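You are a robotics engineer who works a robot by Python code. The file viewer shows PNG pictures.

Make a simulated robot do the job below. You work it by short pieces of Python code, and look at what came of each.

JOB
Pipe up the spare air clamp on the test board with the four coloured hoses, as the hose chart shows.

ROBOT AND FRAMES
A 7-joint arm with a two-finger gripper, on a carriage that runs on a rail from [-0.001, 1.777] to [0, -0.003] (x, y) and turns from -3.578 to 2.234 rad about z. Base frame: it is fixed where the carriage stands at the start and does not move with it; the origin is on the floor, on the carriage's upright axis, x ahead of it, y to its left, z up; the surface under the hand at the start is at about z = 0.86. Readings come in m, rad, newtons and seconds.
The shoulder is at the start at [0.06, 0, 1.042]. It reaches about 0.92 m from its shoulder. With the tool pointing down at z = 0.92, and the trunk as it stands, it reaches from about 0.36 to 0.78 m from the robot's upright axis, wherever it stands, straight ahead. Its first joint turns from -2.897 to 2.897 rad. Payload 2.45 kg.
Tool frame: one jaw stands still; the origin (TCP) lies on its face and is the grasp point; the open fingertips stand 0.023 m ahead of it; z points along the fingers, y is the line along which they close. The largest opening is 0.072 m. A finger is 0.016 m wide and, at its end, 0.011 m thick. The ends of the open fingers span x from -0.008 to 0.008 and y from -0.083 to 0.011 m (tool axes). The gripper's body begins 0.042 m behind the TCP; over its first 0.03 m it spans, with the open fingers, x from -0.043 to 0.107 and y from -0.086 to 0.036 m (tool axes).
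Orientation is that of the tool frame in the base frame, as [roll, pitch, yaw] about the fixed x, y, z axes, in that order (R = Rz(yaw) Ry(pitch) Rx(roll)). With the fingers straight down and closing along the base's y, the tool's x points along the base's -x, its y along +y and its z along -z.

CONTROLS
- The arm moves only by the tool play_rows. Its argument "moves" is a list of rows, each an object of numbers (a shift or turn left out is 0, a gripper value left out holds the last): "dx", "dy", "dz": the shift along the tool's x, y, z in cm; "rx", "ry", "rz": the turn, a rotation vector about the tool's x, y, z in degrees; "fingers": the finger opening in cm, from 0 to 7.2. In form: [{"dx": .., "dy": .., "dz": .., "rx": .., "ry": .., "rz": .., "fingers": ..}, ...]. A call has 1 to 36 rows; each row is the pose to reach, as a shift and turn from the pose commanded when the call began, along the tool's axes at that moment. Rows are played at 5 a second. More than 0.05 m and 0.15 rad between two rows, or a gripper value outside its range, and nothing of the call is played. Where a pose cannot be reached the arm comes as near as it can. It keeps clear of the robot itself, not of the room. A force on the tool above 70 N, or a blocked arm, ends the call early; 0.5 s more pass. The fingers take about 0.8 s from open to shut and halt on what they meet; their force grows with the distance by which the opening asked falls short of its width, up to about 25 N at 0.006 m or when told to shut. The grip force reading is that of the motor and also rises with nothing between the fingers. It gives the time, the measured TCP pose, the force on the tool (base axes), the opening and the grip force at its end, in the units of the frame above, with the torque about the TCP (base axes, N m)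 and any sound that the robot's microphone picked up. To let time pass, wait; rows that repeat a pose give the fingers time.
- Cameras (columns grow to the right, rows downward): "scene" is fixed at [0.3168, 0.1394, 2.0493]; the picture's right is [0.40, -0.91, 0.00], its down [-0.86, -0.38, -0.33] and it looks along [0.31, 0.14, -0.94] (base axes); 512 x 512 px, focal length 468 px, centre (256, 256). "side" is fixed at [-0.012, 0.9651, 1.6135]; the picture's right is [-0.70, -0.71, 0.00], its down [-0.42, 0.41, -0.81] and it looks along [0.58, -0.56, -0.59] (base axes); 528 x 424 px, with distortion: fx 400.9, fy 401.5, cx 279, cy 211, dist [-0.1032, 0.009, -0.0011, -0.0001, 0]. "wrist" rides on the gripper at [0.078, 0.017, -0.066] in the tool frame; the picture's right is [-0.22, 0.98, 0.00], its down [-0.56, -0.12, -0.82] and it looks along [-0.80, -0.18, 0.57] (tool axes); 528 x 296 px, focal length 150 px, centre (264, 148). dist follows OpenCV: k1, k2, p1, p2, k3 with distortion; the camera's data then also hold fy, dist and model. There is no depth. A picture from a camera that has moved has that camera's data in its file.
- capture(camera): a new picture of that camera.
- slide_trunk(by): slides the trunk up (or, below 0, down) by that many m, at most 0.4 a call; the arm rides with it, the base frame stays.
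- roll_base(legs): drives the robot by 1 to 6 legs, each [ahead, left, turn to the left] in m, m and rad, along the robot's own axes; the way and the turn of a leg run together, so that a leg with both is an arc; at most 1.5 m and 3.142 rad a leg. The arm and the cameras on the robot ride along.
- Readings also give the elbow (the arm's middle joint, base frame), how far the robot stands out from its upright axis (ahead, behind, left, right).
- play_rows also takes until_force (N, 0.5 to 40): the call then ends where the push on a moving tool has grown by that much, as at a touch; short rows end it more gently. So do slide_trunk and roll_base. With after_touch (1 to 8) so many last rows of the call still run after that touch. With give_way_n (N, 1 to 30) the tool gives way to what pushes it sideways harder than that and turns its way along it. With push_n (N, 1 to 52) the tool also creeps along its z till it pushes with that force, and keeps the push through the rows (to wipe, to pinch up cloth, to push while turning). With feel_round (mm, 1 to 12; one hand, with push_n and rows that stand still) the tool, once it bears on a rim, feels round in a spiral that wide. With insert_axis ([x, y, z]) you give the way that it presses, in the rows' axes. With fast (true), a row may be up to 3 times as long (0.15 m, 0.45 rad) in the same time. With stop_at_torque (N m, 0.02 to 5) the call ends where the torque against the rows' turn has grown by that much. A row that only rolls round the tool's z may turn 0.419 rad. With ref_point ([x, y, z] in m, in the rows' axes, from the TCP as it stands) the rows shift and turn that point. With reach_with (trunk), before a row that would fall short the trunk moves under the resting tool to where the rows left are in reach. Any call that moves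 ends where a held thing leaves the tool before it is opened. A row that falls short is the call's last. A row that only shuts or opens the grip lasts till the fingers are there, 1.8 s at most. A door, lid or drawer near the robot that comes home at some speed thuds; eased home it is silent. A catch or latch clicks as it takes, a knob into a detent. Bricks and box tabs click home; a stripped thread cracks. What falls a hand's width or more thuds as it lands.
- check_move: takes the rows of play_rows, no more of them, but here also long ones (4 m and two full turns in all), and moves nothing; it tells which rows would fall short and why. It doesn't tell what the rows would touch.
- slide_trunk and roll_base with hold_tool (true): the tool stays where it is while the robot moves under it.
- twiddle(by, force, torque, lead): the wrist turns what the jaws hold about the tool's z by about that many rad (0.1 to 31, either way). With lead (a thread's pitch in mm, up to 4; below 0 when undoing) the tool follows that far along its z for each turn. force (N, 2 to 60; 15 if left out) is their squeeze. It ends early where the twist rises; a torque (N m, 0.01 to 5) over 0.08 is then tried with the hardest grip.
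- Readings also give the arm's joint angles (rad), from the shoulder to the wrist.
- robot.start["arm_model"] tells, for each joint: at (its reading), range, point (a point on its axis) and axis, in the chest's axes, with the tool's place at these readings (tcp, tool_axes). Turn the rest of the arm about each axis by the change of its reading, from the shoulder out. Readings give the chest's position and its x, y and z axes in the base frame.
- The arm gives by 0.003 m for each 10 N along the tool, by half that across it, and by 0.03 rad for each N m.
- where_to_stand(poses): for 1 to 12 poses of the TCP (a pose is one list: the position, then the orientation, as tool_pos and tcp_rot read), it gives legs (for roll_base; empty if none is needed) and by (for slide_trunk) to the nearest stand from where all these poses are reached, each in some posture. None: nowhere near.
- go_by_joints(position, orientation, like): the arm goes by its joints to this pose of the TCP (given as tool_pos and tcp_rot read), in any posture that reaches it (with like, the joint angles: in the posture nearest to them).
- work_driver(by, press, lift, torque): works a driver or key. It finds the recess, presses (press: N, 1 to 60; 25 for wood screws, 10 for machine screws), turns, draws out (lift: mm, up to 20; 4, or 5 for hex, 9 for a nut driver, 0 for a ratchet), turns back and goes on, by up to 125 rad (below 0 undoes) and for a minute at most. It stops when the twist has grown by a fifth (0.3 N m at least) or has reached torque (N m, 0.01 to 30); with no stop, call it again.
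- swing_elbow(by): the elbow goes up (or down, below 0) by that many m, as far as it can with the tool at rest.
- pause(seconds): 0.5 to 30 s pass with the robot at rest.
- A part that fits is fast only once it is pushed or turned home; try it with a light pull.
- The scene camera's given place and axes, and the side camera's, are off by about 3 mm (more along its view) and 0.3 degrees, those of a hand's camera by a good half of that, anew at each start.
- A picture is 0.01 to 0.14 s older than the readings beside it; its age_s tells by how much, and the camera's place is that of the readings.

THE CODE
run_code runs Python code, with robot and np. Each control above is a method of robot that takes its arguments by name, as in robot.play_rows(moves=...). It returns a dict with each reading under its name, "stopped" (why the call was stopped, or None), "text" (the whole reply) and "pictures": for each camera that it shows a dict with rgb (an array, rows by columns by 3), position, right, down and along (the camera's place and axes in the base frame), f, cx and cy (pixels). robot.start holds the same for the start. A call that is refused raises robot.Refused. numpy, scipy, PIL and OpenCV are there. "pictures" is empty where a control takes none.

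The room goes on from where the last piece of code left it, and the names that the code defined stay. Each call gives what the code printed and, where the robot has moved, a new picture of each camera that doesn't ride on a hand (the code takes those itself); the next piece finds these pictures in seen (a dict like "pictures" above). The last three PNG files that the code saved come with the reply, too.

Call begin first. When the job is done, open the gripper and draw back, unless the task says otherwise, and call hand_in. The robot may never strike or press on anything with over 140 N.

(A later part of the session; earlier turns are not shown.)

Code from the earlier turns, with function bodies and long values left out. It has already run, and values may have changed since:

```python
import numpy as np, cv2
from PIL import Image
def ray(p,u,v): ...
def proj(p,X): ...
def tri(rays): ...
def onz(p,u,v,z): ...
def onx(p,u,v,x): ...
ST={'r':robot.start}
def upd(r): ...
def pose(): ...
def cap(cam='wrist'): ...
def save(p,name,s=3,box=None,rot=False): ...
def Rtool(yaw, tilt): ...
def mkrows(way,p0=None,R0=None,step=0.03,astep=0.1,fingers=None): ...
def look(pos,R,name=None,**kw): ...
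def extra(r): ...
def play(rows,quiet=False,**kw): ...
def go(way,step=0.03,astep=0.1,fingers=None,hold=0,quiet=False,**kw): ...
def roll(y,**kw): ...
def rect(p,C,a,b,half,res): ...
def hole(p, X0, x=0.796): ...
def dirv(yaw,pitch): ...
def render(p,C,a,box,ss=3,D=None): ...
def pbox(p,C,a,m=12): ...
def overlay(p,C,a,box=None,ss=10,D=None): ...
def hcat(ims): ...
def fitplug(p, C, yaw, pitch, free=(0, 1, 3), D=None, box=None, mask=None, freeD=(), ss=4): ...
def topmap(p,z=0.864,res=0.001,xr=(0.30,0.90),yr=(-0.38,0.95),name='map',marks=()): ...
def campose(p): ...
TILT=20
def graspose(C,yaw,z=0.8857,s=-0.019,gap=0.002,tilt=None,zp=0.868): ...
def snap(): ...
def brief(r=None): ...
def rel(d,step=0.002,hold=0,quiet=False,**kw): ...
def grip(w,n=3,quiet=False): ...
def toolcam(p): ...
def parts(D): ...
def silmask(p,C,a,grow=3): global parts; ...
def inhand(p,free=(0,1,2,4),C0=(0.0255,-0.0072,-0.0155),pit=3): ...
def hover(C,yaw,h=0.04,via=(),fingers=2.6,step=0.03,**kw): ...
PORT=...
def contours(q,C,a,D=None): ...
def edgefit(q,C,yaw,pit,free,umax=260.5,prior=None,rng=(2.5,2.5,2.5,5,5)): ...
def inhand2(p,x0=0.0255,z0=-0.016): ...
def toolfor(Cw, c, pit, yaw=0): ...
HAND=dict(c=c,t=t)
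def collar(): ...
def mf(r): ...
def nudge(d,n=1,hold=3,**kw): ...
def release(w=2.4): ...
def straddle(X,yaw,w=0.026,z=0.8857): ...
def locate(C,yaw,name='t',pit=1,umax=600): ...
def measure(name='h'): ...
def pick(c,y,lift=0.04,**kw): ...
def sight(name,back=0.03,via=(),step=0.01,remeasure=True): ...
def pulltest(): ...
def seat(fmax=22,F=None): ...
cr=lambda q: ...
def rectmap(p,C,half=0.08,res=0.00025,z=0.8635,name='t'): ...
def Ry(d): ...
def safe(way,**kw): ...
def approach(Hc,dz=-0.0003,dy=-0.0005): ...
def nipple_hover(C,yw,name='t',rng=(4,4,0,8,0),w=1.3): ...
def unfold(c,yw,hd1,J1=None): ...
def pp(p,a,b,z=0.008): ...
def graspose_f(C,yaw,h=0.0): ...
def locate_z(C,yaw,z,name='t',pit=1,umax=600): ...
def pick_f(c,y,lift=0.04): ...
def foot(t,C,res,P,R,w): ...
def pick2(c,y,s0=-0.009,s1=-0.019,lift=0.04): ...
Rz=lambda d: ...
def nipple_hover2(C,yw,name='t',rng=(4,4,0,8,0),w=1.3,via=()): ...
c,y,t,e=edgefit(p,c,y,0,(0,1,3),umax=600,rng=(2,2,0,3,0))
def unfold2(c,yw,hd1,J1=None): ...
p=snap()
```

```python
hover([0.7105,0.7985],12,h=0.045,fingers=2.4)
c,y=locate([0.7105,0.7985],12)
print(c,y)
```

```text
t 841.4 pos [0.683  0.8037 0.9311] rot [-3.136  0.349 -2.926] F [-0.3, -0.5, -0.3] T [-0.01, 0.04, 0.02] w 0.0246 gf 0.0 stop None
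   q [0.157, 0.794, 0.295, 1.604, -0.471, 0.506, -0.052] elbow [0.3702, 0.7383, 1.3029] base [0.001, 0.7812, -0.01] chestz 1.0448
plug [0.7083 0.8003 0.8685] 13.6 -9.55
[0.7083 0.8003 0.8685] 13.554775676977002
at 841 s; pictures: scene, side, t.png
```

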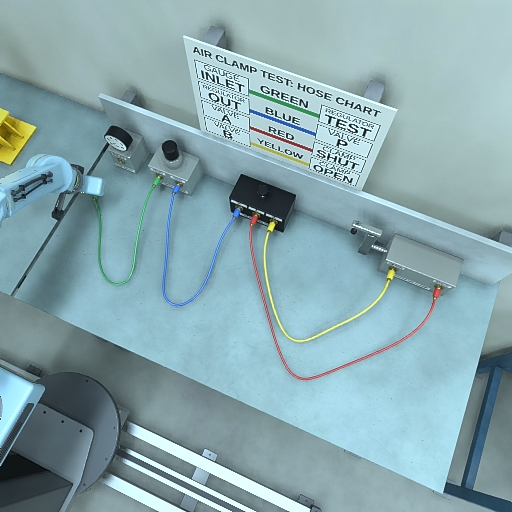

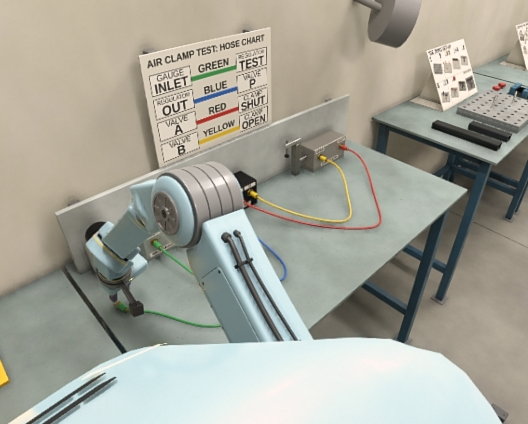

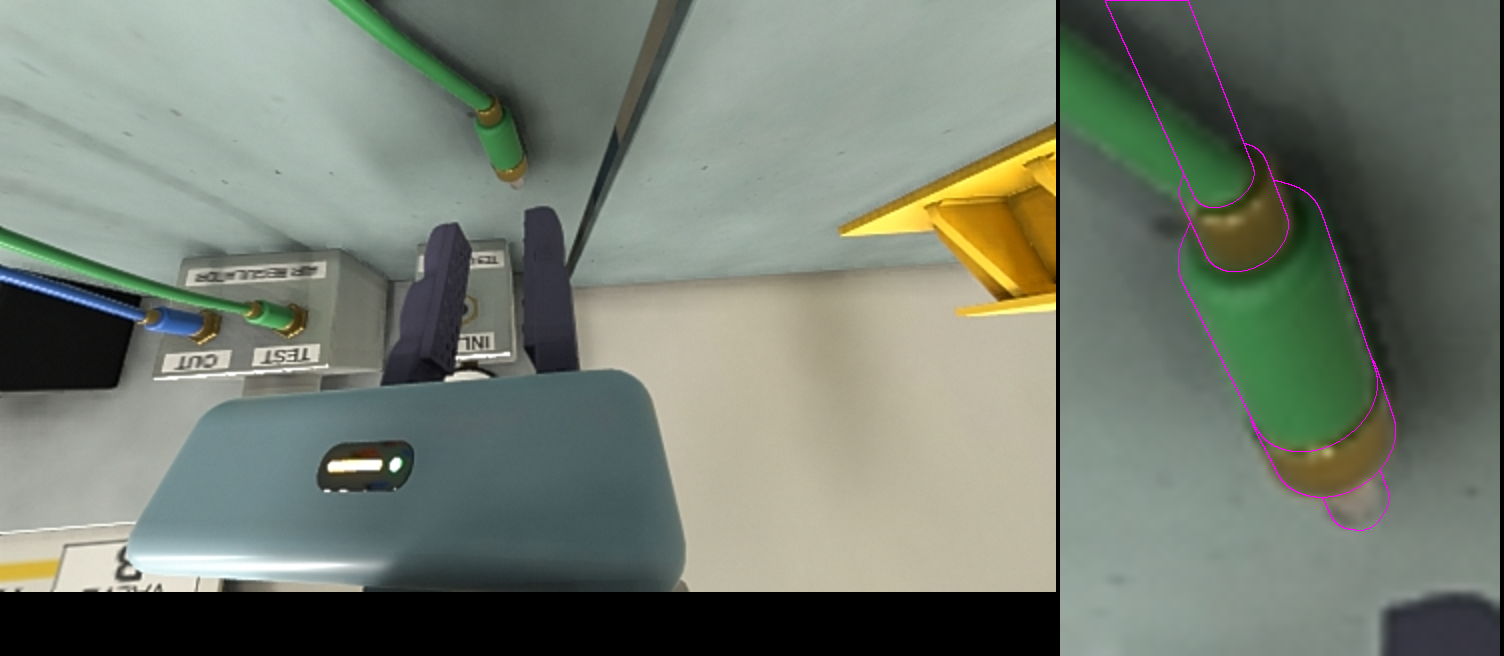

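```python
ok=pick(c,y,0.04)
print(ok,HAND); H0=dict(HAND)
```

```text
t 845.7 pos [0.6807 0.8027 0.8852] rot [ 3.141  0.351 -2.902] F [0.0, -0.1, 0.2] T [-0.03, 0.02, 0.02] w 0.0246 gf 0.1 stop stopped in row 11: the force on the tool changed by as much as was asked; the commanded pose now lies on the row's line, as far along as the tool got
   q [0.15, 0.867, 0.278, 1.62, -0.466, 0.407, -0.038] elbow [0.3896, 0.7382, 1.2804] base [0.001, 0.7812, -0.01] chestz 1.0448
   >> stopped in row 11: the force on the tool changed by as much as was asked; the commanded pose now lies on the row's line, as far along as the tool got
down at [0.6817 0.803  0.8847]
   >> mean force: [0.19, -0.02, 0.19]
width 0.0135
inhand [ 0.0254 -0.0075 -0.016 ] 1.9 -5.8 w 0.0135
True {'c': array([ 0.0254, -0.0075, -0.016 ]), 't': np.float64(1.8788708532240297)}
at 849 s; pictures: scene, side, h.png
```

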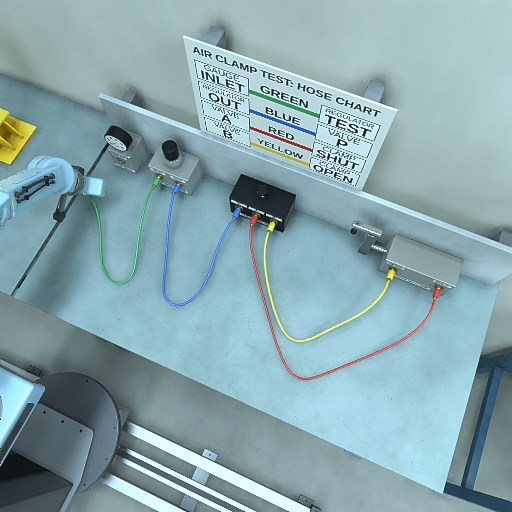

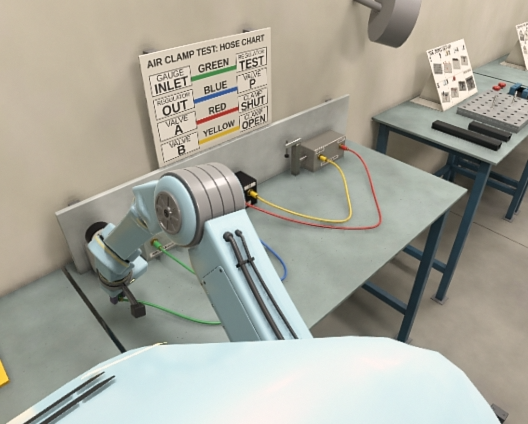

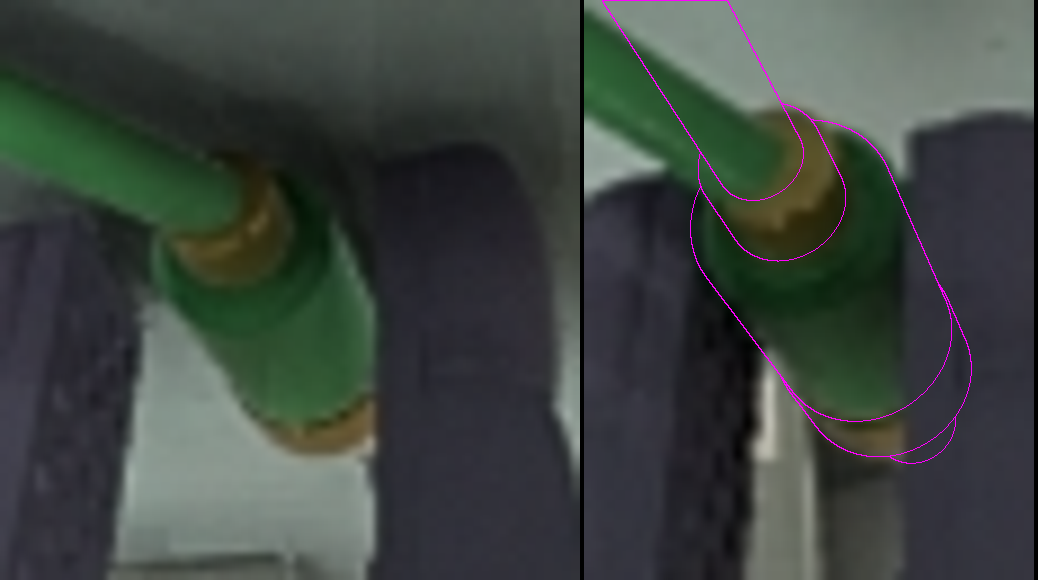

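```python
Hc=sight('INLET',via=[([0.69,0.79,0.95],Rtool(5,TILT)),([0.705,PORT['INLET'][1]+0.018,0.95],Rtool(0,TILT))])
print(Hc,PORT['INLET'],HAND,H0)
p=snap(); save(p,'w',2)
```

```text
inhand [ 0.0253 -0.0076 -0.0179] -1.2 -6.1 w 0.0135
   >> mean force: [0.11, 0.43, -0.5]
port [0.796  0.758  0.9158] 0.02 vs [0.796  0.7575 0.9157]
[0.796  0.758  0.9158] [0.796, 0.7575, 0.9157] {'c': array([ 0.0253, -0.0076, -0.0179]), 't': np.float64(-1.1775022840054574)} {'c': array([ 0.0254, -0.0075, -0.016 ]), 't': np.float64(1.8788708532240297)}
at 852 s; pictures: scene, side, g.png, w.png
```

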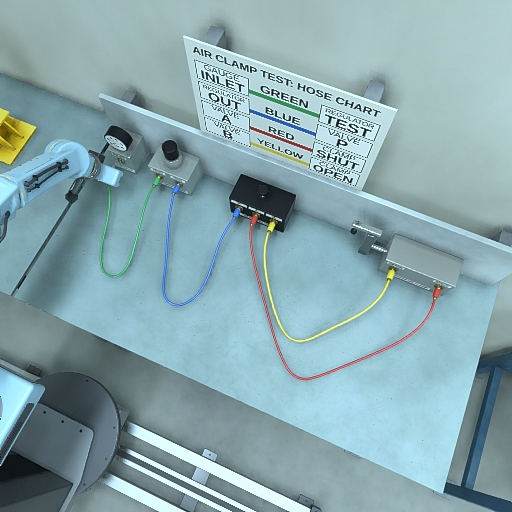

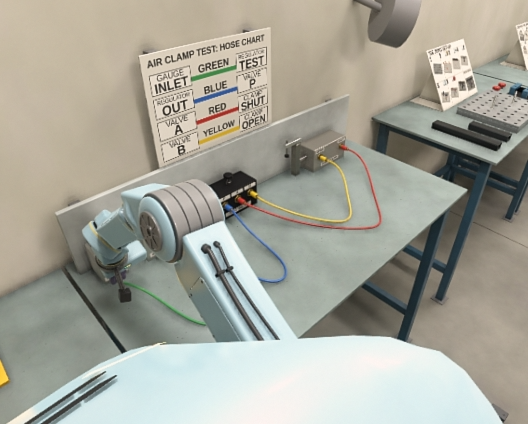

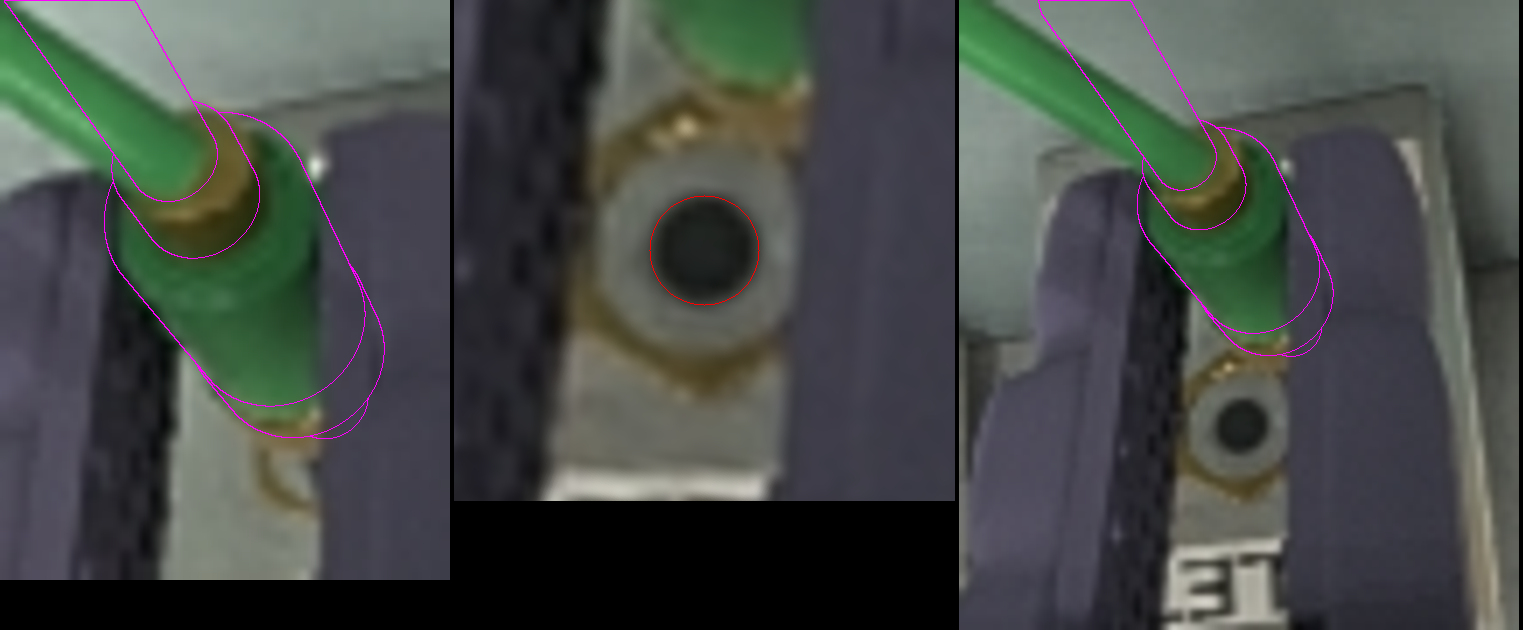

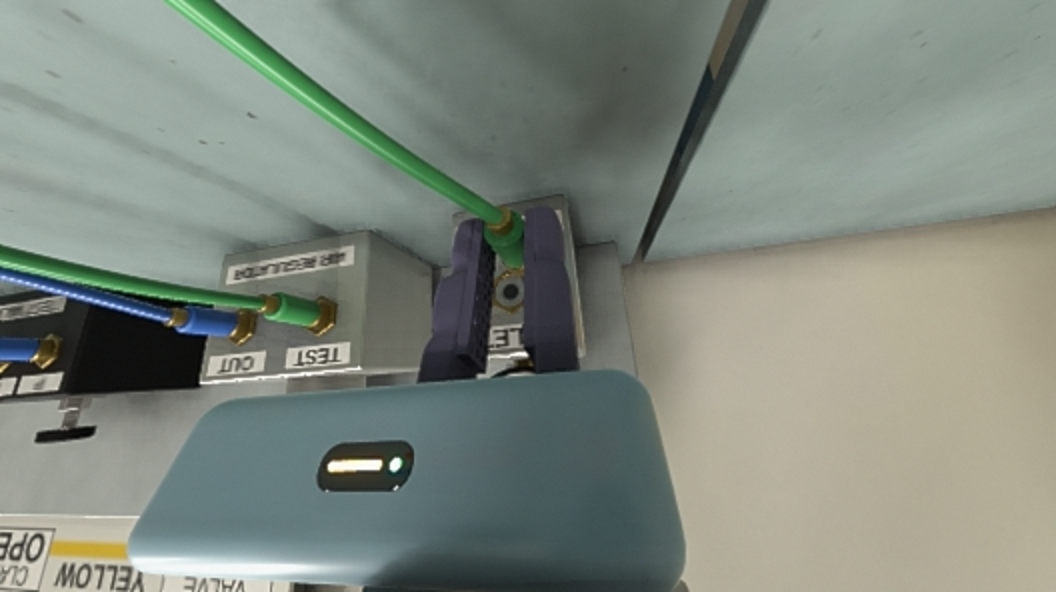

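```python
HAND.update(c=np.array([0.0254,-0.0070,-0.0162]),t=1.2)
Hc=(np.array(Hc)+np.array(PORT['INLET']))/2
ok=False
if approach(Hc,dy=-0.0002):
    if seat():
        ok=pulltest()
print('ok',ok)
p=snap(); save(p,'w',2)
```

```text
>> mean force: [0.08, -0.05, -0.88]
pre collar [0.7734 0.7573 0.9148] port [0.796  0.7577 0.9157]
touch collar [0.7868 0.7574 0.9148] F [0.4, -0.5, 0.0] stopped in row 17: t []
collar [0.7866 0.7567 0.9148] F [-3.6  -0.6  -0.14] T [0.02, 0.05, -0.02] w 0.0135 []
collar [0.7877 0.7578 0.9154] F [-5.56 -0.04  0.43] T [-0.01, 0.08, 0.0] w 0.0135 []
collar [0.7892 0.757  0.916 ] F [-4.   -0.28  0.3 ] T [-0.02, -0.01, -0.02] w 0.0135 []
collar [0.7896 0.757  0.916 ] F [-5.63 -0.1   0.8 ] T [0.0, 0.06, -0.03] w 0.0135 []
collar [0.7901 0.7579 0.9156] F [-9.7   1.18  0.89] T [-0.02, 0.12, -0.04] w 0.0135 []
collar [0.7904 0.7577 0.9149] F [-12.35   0.01   0.57] T [-0.01, 0.16, -0.01] w 0.0135 []
collar [0.7913 0.757  0.9149] F [-13.98   0.32   0.89] T [0.0, 0.18, -0.08] w 0.0135 []
collar [0.7918 0.7571 0.9153] F [-16.11   0.73   0.77] T [0.02, 0.24, -0.07] w 0.0135 []
collar [0.7948 0.7578 0.9149] F [-12.35   0.49   0.31] T [0.01, 0.2, -0.06] w 0.0135 ['heard: snap']
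collar [0.7959 0.758  0.9157] F [-12.3    0.16   0.05] T [-0.01, 0.23, -0.08] w 0.0135 []
collar [0.796  0.758  0.9157] F [-14.14   0.37   0.72] T [0.04, 0.23, -0.05] w 0.0135 []
collar [0.7959 0.758  0.9157] F [-16.82   0.16  -0.07] T [-0.01, 0.22, -0.08] w 0.0135 []
collar [0.796  0.7572 0.9161] F [-6.73  0.06  0.13] T [0.01, 0.1, -0.01] w 0.0135 []
collar [0.7958 0.7575 0.9157] F [-3.52  0.79 -0.08] T [0.0, 0.12, -0.02] w 0.0135 []
collar [0.7957 0.7579 0.9152] F [0.2  0.1  0.02] T [0.0, 0.04, -0.03] w 0.0135 []
collar [0.7956 0.7574 0.9162] F [ 3.38  0.36 -0.24] T [0.0, 0.0, 0.02] w 0.0135 []
collar [0.7956 0.7574 0.9163] F [ 4.36 -0.61  0.1 ] T [-0.05, 0.0, -0.01] w 0.0135 []
collar [0.7956 0.7574 0.9163] F [ 0.15 -0.34  0.24] T [-0.02, -0.04, 0.0] w 0.0135 []
HOLDS
ok True
at 874 s; pictures: scene, side, w.png
```

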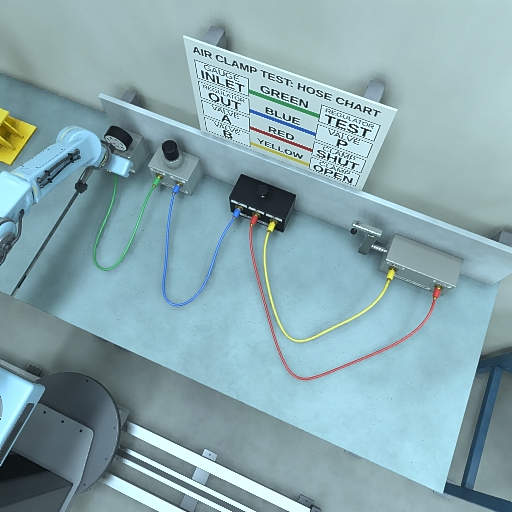

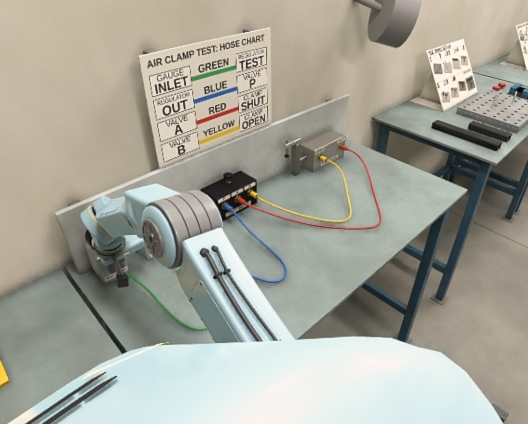

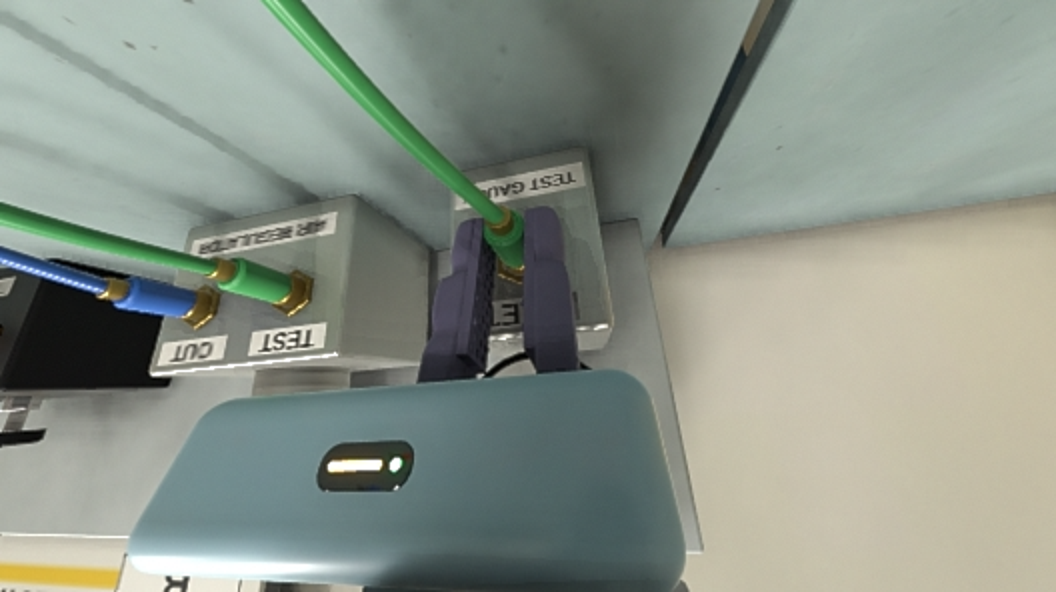

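```python
release(2.2)
r=safe([([0.68,0.72,1.0],Rtool(0,TILT))],step=0.02,hold=2)
p=snap(); P1=p
im1=np.array(Image.fromarray(p['rgb']).rotate(180).resize((1584,888),Image.BICUBIC))
Image.fromarray(im1).save('a.png')
```

```text
>> mean force: [-0.06, 0.67, -0.2]
t 878.8 pos [0.725  0.768  0.9751] rot [-3.141  0.332  3.14 ] F [0.0, -0.4, 0.3] T [-0.04, 0.01, -0.03] w 0.0216 gf 0.0 stop None
   q [0.127, 0.813, 0.209, 1.374, -0.436, 0.75, -0.045] elbow [0.3765, 0.7426, 1.2963] base [0.001, 0.7812, -0.01] chestz 1.0459
t 880.0 pos [0.6805 0.7189 0.9998] rot [3.134 0.348 3.141] F [0.3, 0.6, -0.7] T [-0.01, 0.0, -0.01] w 0.0216 gf 0.0 stop None
   q [0.258, 0.684, 0.253, 1.56, -0.391, 0.667, -0.108] elbow [0.3386, 0.7146, 1.3369] base [0.001, 0.7812, -0.01] chestz 1.0459
   >> mean force: [-0.71, -0.31, 0.22]
at 880 s; pictures: scene, side, a.png
```

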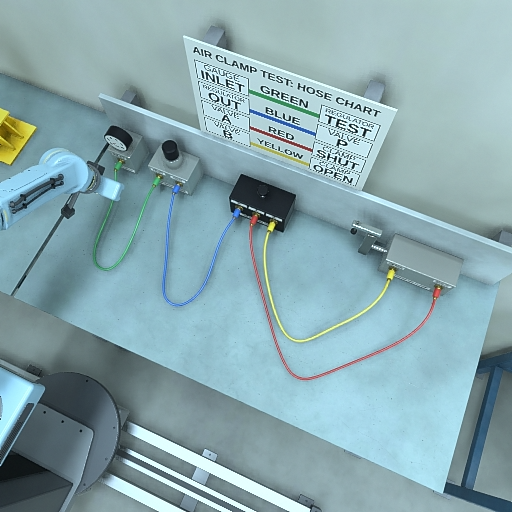

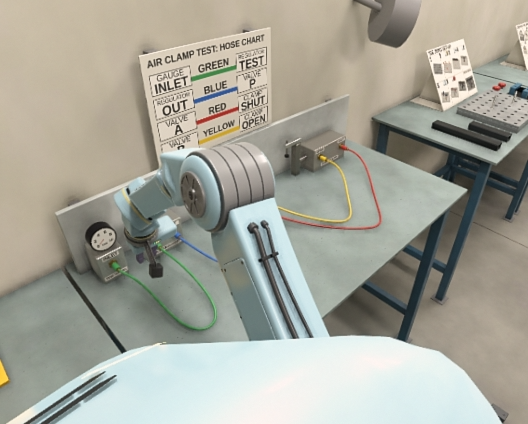

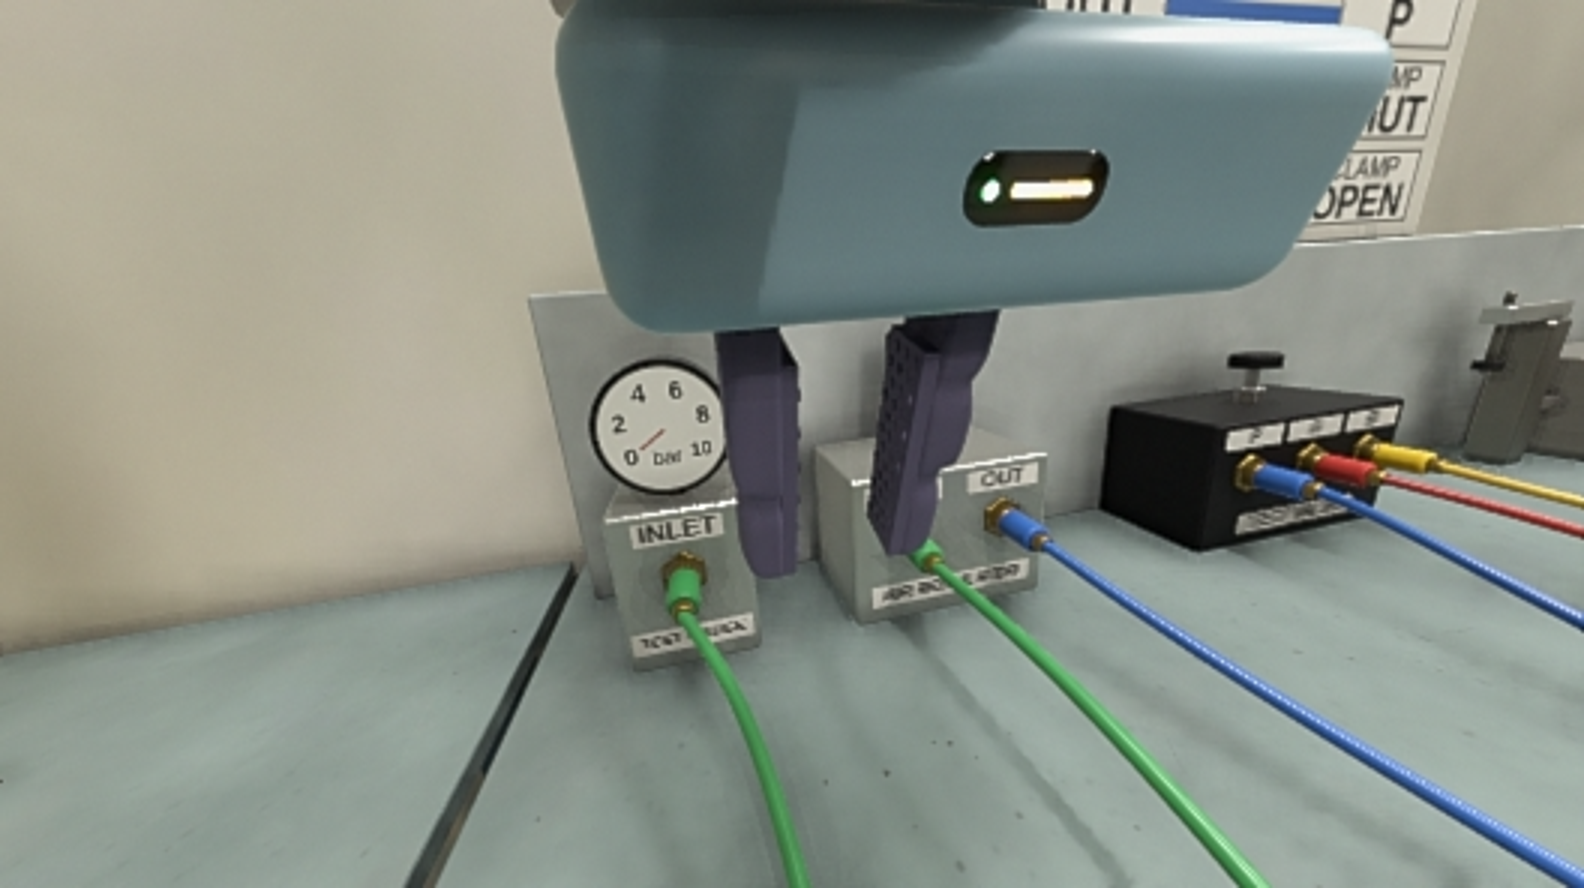

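```python
print(PORT)
safe([([0.68,0.76,1.0],Rtool(0,TILT))],step=0.02,fingers=7.2,hold=4,quiet=True)
ims=[]
for nm,ty in (('reg',0.74),('valve',0.49),('clamp',0.04)):
    b=ST['r']['robot x, y, heading']; dy=ty-pose()[0][1]
    roll(max(0.0,b[1]+dy))
    p=snap(); ims.append(np.array(Image.fromarray(p['rgb']).rotate(180).resize((1584,888),Image.BICUBIC)))
    Image.fromarray(ims[-1]).save(nm+'.png')
```

```text
{'P': [0.796, 0.3977, 0.916], 'A': [0.796, 0.3477, 0.916], 'B': [0.796, 0.2977, 0.916], 'OUT': [0.796, 0.5772, 0.9157], 'TEST': [0.796, 0.6372, 0.9157], 'INLET': [0.796, 0.7575, 0.9157], 'OPEN': [0.796, -0.0315, 0.916], 'SHUT': [0.796, -0.1515, 0.916]}
   >> mean force: [0.08, -0.07, -0.2]
t 882.5 pos [0.6798 0.7404 0.9988] rot [-3.139  0.351 -3.141] F [0.2, -0.1, 0.4] T [-0.01, -0.02, 0.0] w 0.0721 gf 0.1 stop None
   q [0.162, 0.674, 0.215, 1.574, -0.403, 0.651, -0.019] elbow [0.339, 0.7196, 1.338] base [-0.0029, 0.7599, -0.017] chestz 1.0453
t 884.5 pos [0.6797 0.4897 1.0008] rot [-3.139  0.351 -3.141] F [0.5, 0.1, 0.2] T [0.02, -0.02, 0.01] w 0.0721 gf 0.0 stop None
   q [0.162, 0.674, 0.215, 1.574, -0.403, 0.651, -0.019] elbow [0.3369, 0.4713, 1.3386] base [-0.0026, 0.5152, -0.01] chestz 1.046
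t 887.4 pos [0.6819 0.04   1.0012] rot [-3.139  0.351 -3.141] F [0.1, 0.3, -0.5] T [-0.03, -0.01, -0.04] w 0.0721 gf 0.0 stop None
   q [0.162, 0.674, 0.215, 1.574, -0.403, 0.651, -0.019] elbow [0.338, 0.0169, 1.342] base [-0.0009, 0.0608, -0.014] chestz 1.0449
at 887 s; pictures: scene, side, reg.png, valve.png, clamp.png
```

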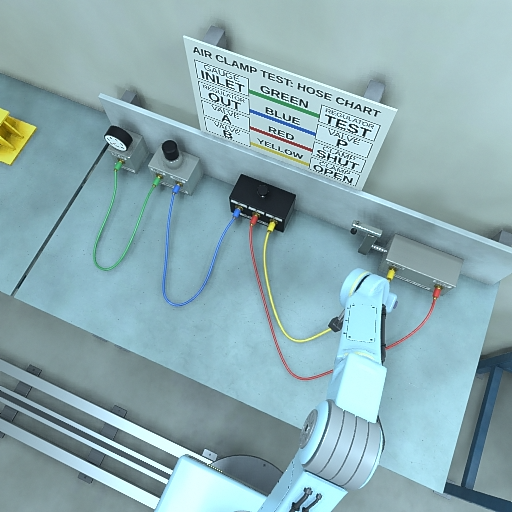

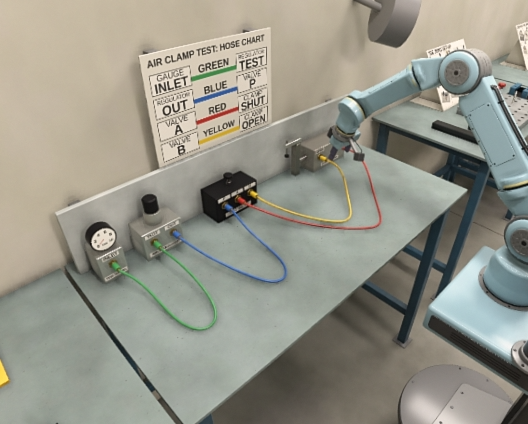

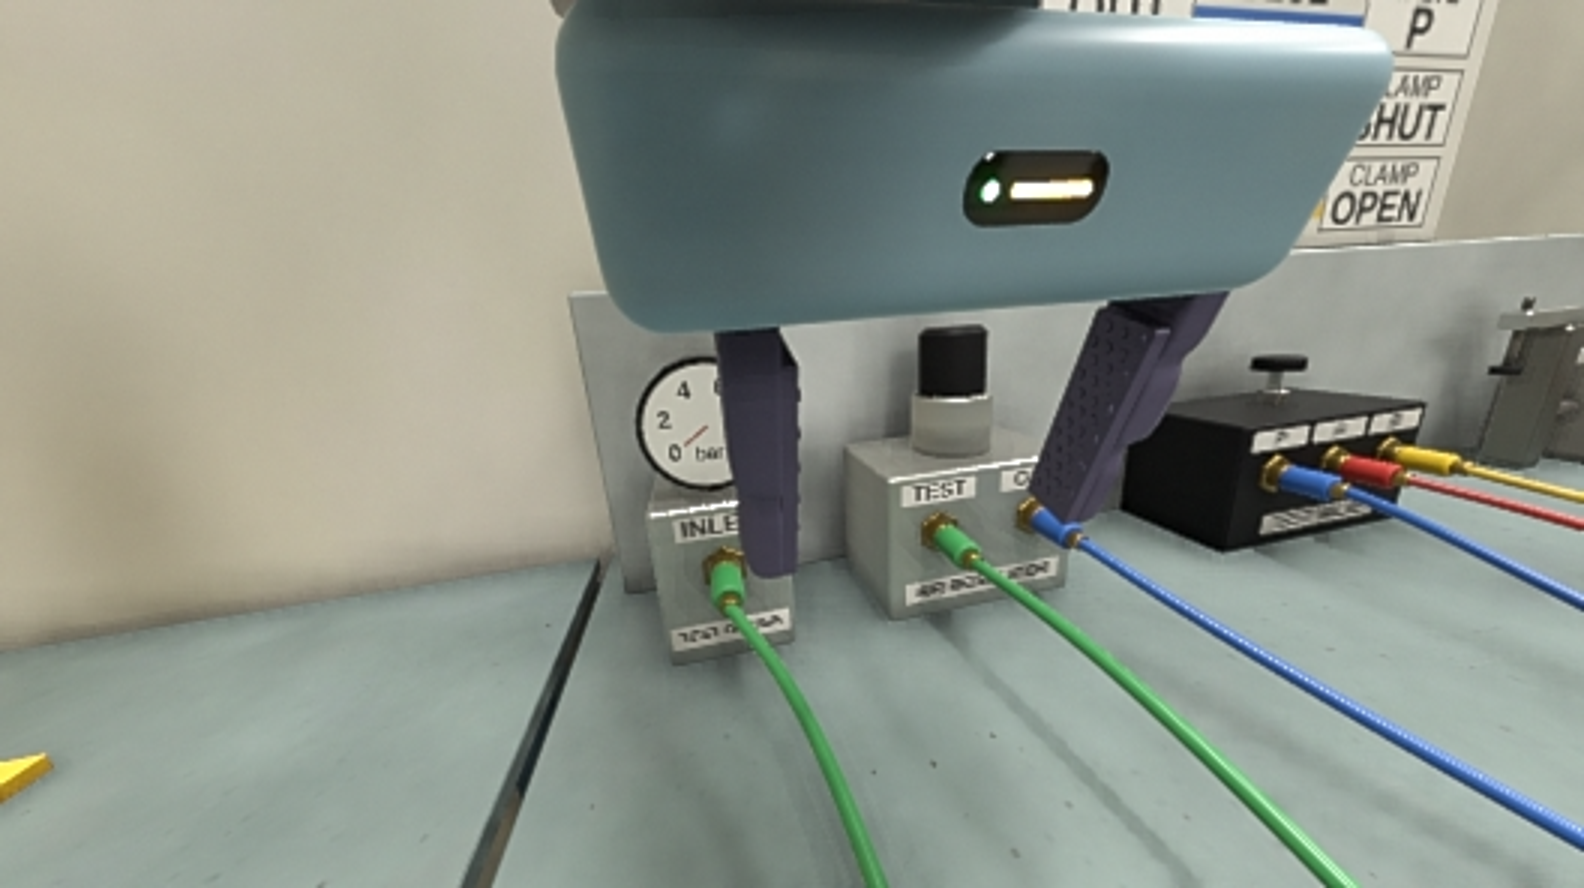

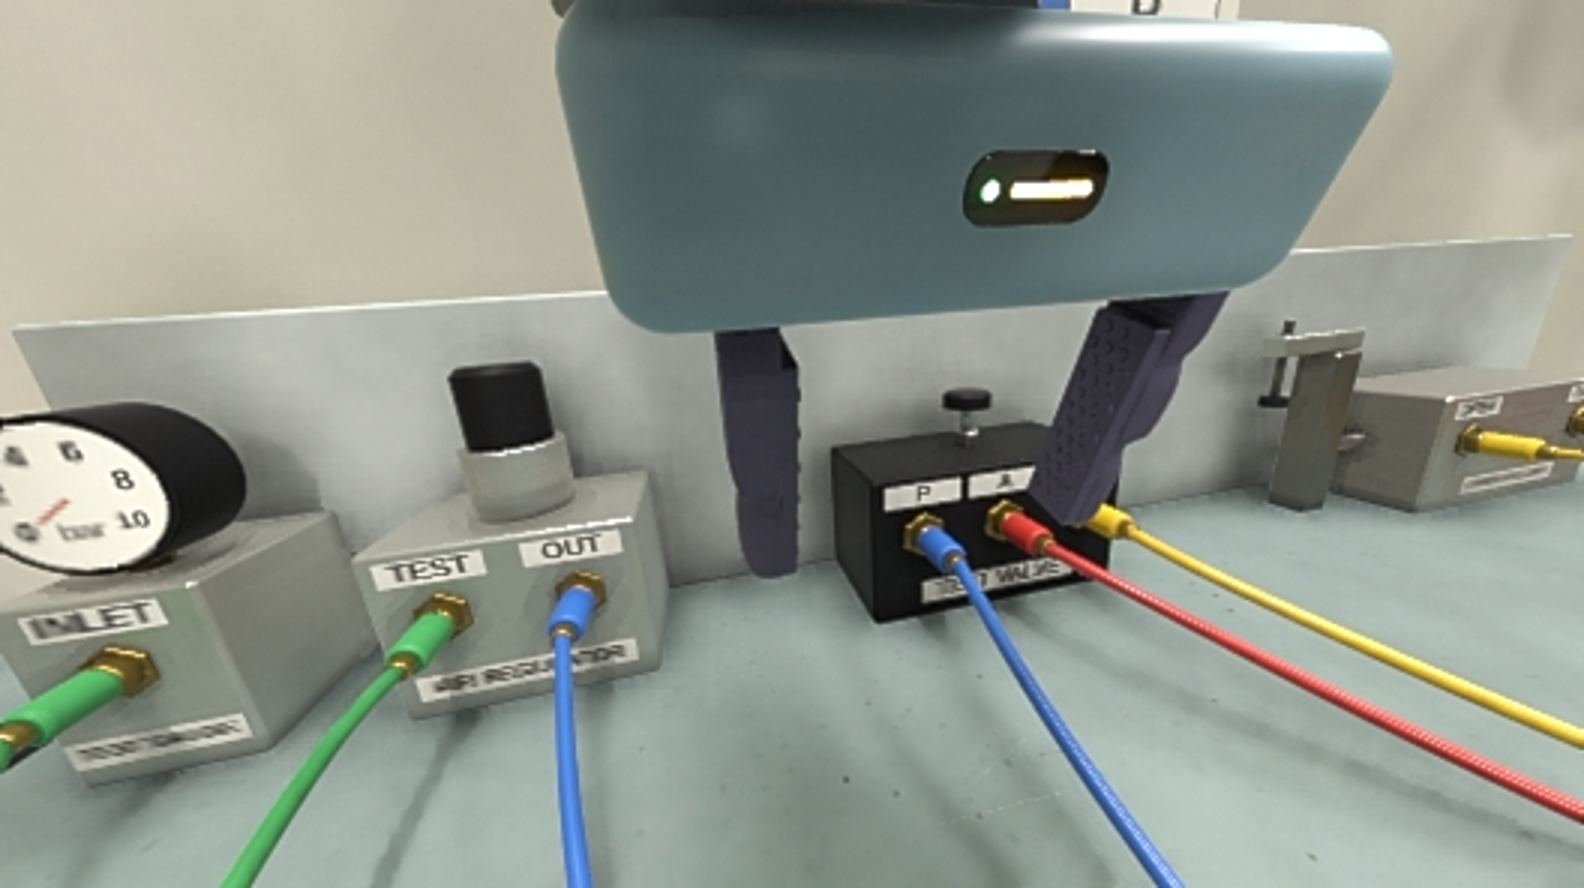

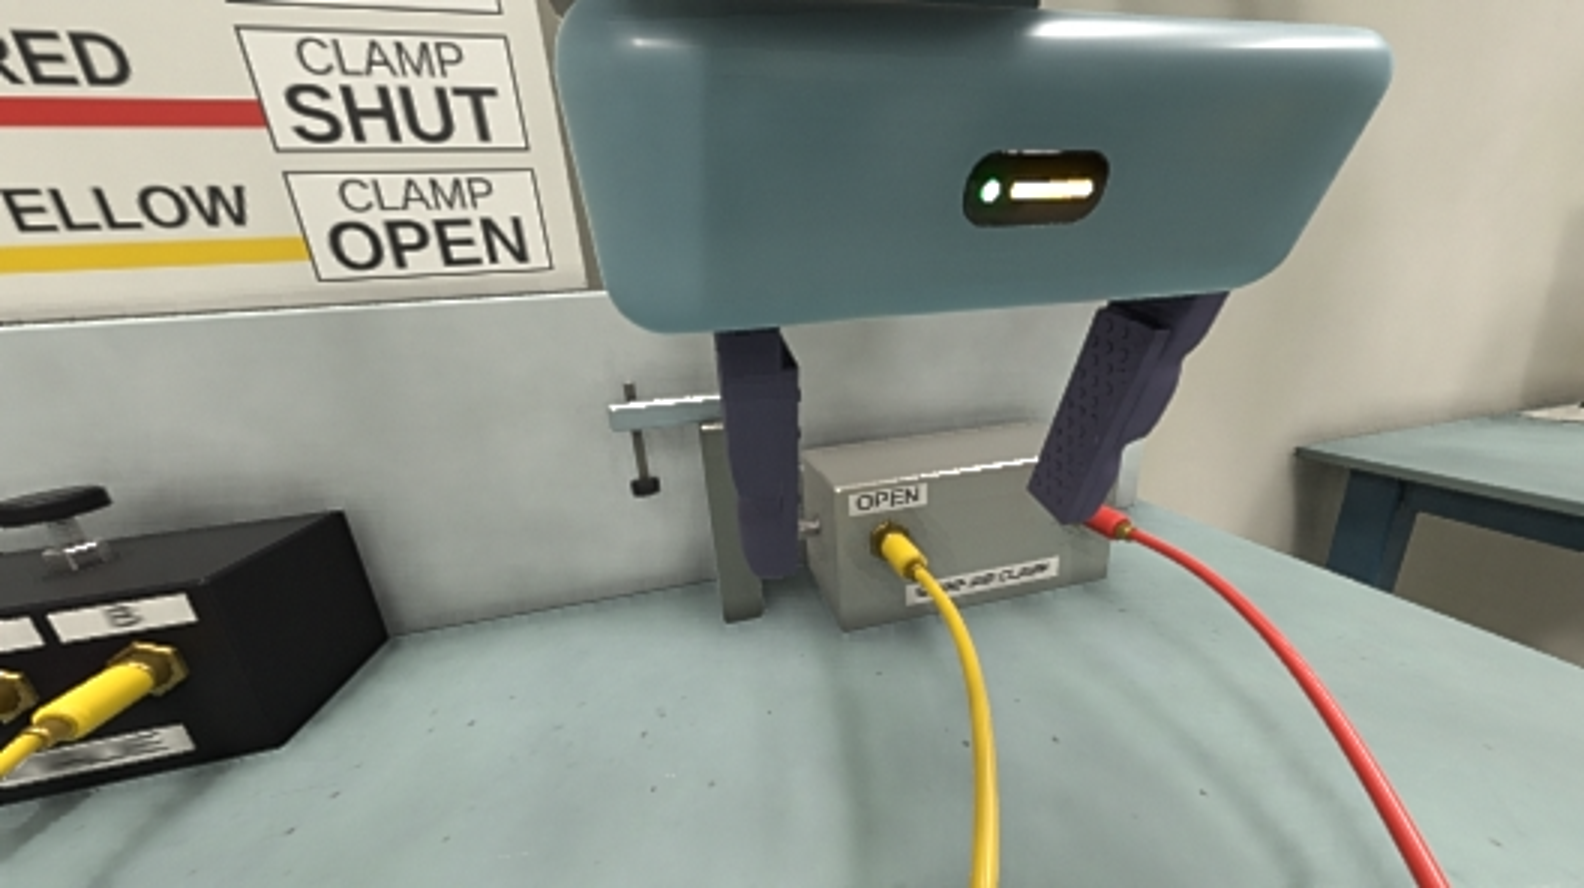

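```python
safe([([0.68,-0.04,1.0],Rtool(0,TILT))],step=0.02,hold=2,quiet=True)
p=snap(); Image.fromarray(p['rgb']).rotate(180).resize((1584,888),Image.BICUBIC).save('clamp.png')
safe([([0.62,-0.02,1.10],Rtool(0,10)),([0.48,0.0,1.16],Rtool(0,0))],step=0.025,hold=2)
r=robot.pause(seconds=4); print(r['text'])
```

```text
>> mean force: [0.06, -0.04, 0.19]
t 892.1 pos [ 0.4805 -0.0006  1.161 ] rot [-3.139  0.003 -3.141] F [-0.5, 1.0, 0.1] T [-0.02, -0.02, 0.01] w 0.0721 gf 0.1 stop None
   q [0.36, 0.19, 0.274, 1.799, -0.445, 1.368, -0.468] elbow [0.1683, 0.0284, 1.4364] base [-0.0008, 0.0603, -0.014] chestz 1.0449
   >> mean force: [-0.52, 0.37, -0.27]
time: 896.1
tool_pos: [0.4806, -0.0005, 1.1611]
tcp_rot: [-3.139, 0.001, -3.141]
force: [-0.1, 0.0, 0.2]
mean force: [0.08, 0.04, -0.04]
wrist_torque: [-0.01, 0.01, 0.0]
gripper_width: 0.0721
grasp_force: 0.0
joint angles: [0.36, 0.19, 0.274, 1.798, -0.447, 1.37, -0.469]
elbow: [0.1689, 0.0277, 1.4361]
trunk travel left (down, up): [-0.529, 0.061]
robot x, y, heading: [-0.0008, 0.0603, -0.014]
stands out: [0.541, 0.228, 1.929, 0.274]
chest position: [0.0006, 0.0607, 1.0449]
chest axes: [[0.9999, -0.0122, 0.0], [0.0122, 0.9999, 0.0], [0.0, 0.0, 1.0]]
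at 896 s; pictures: scene, side, clamp.png
```

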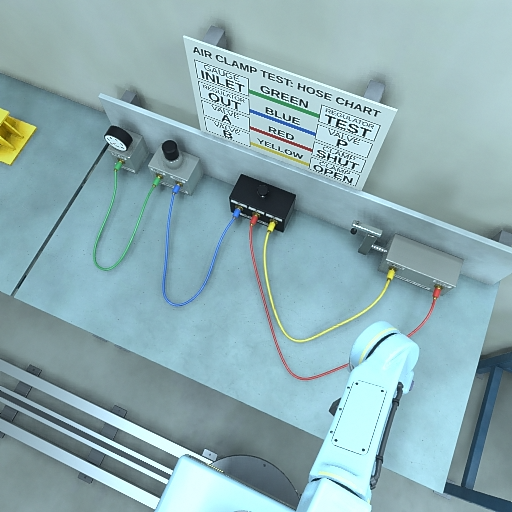

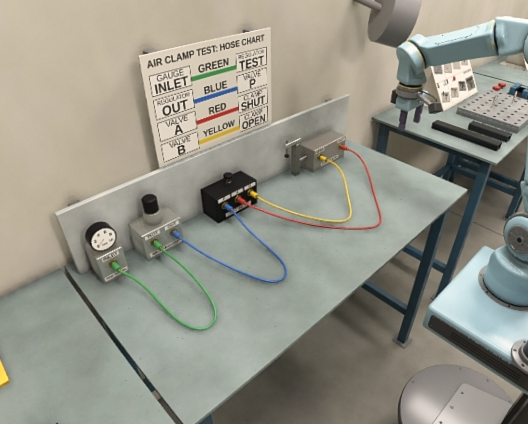

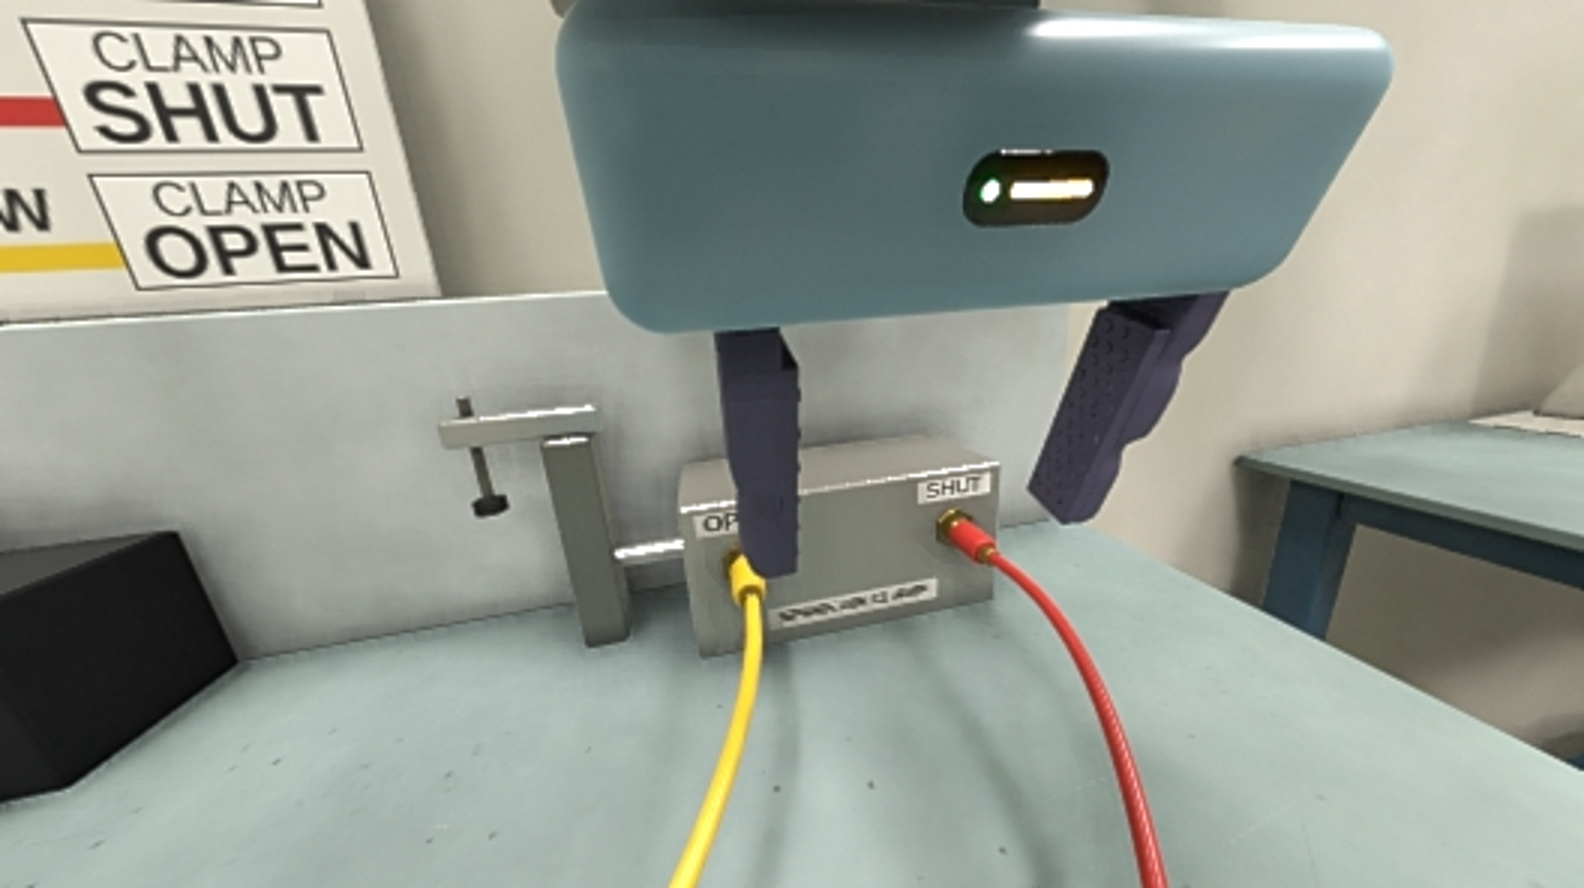

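Request:
hand_in()

```text
Handed in.
```

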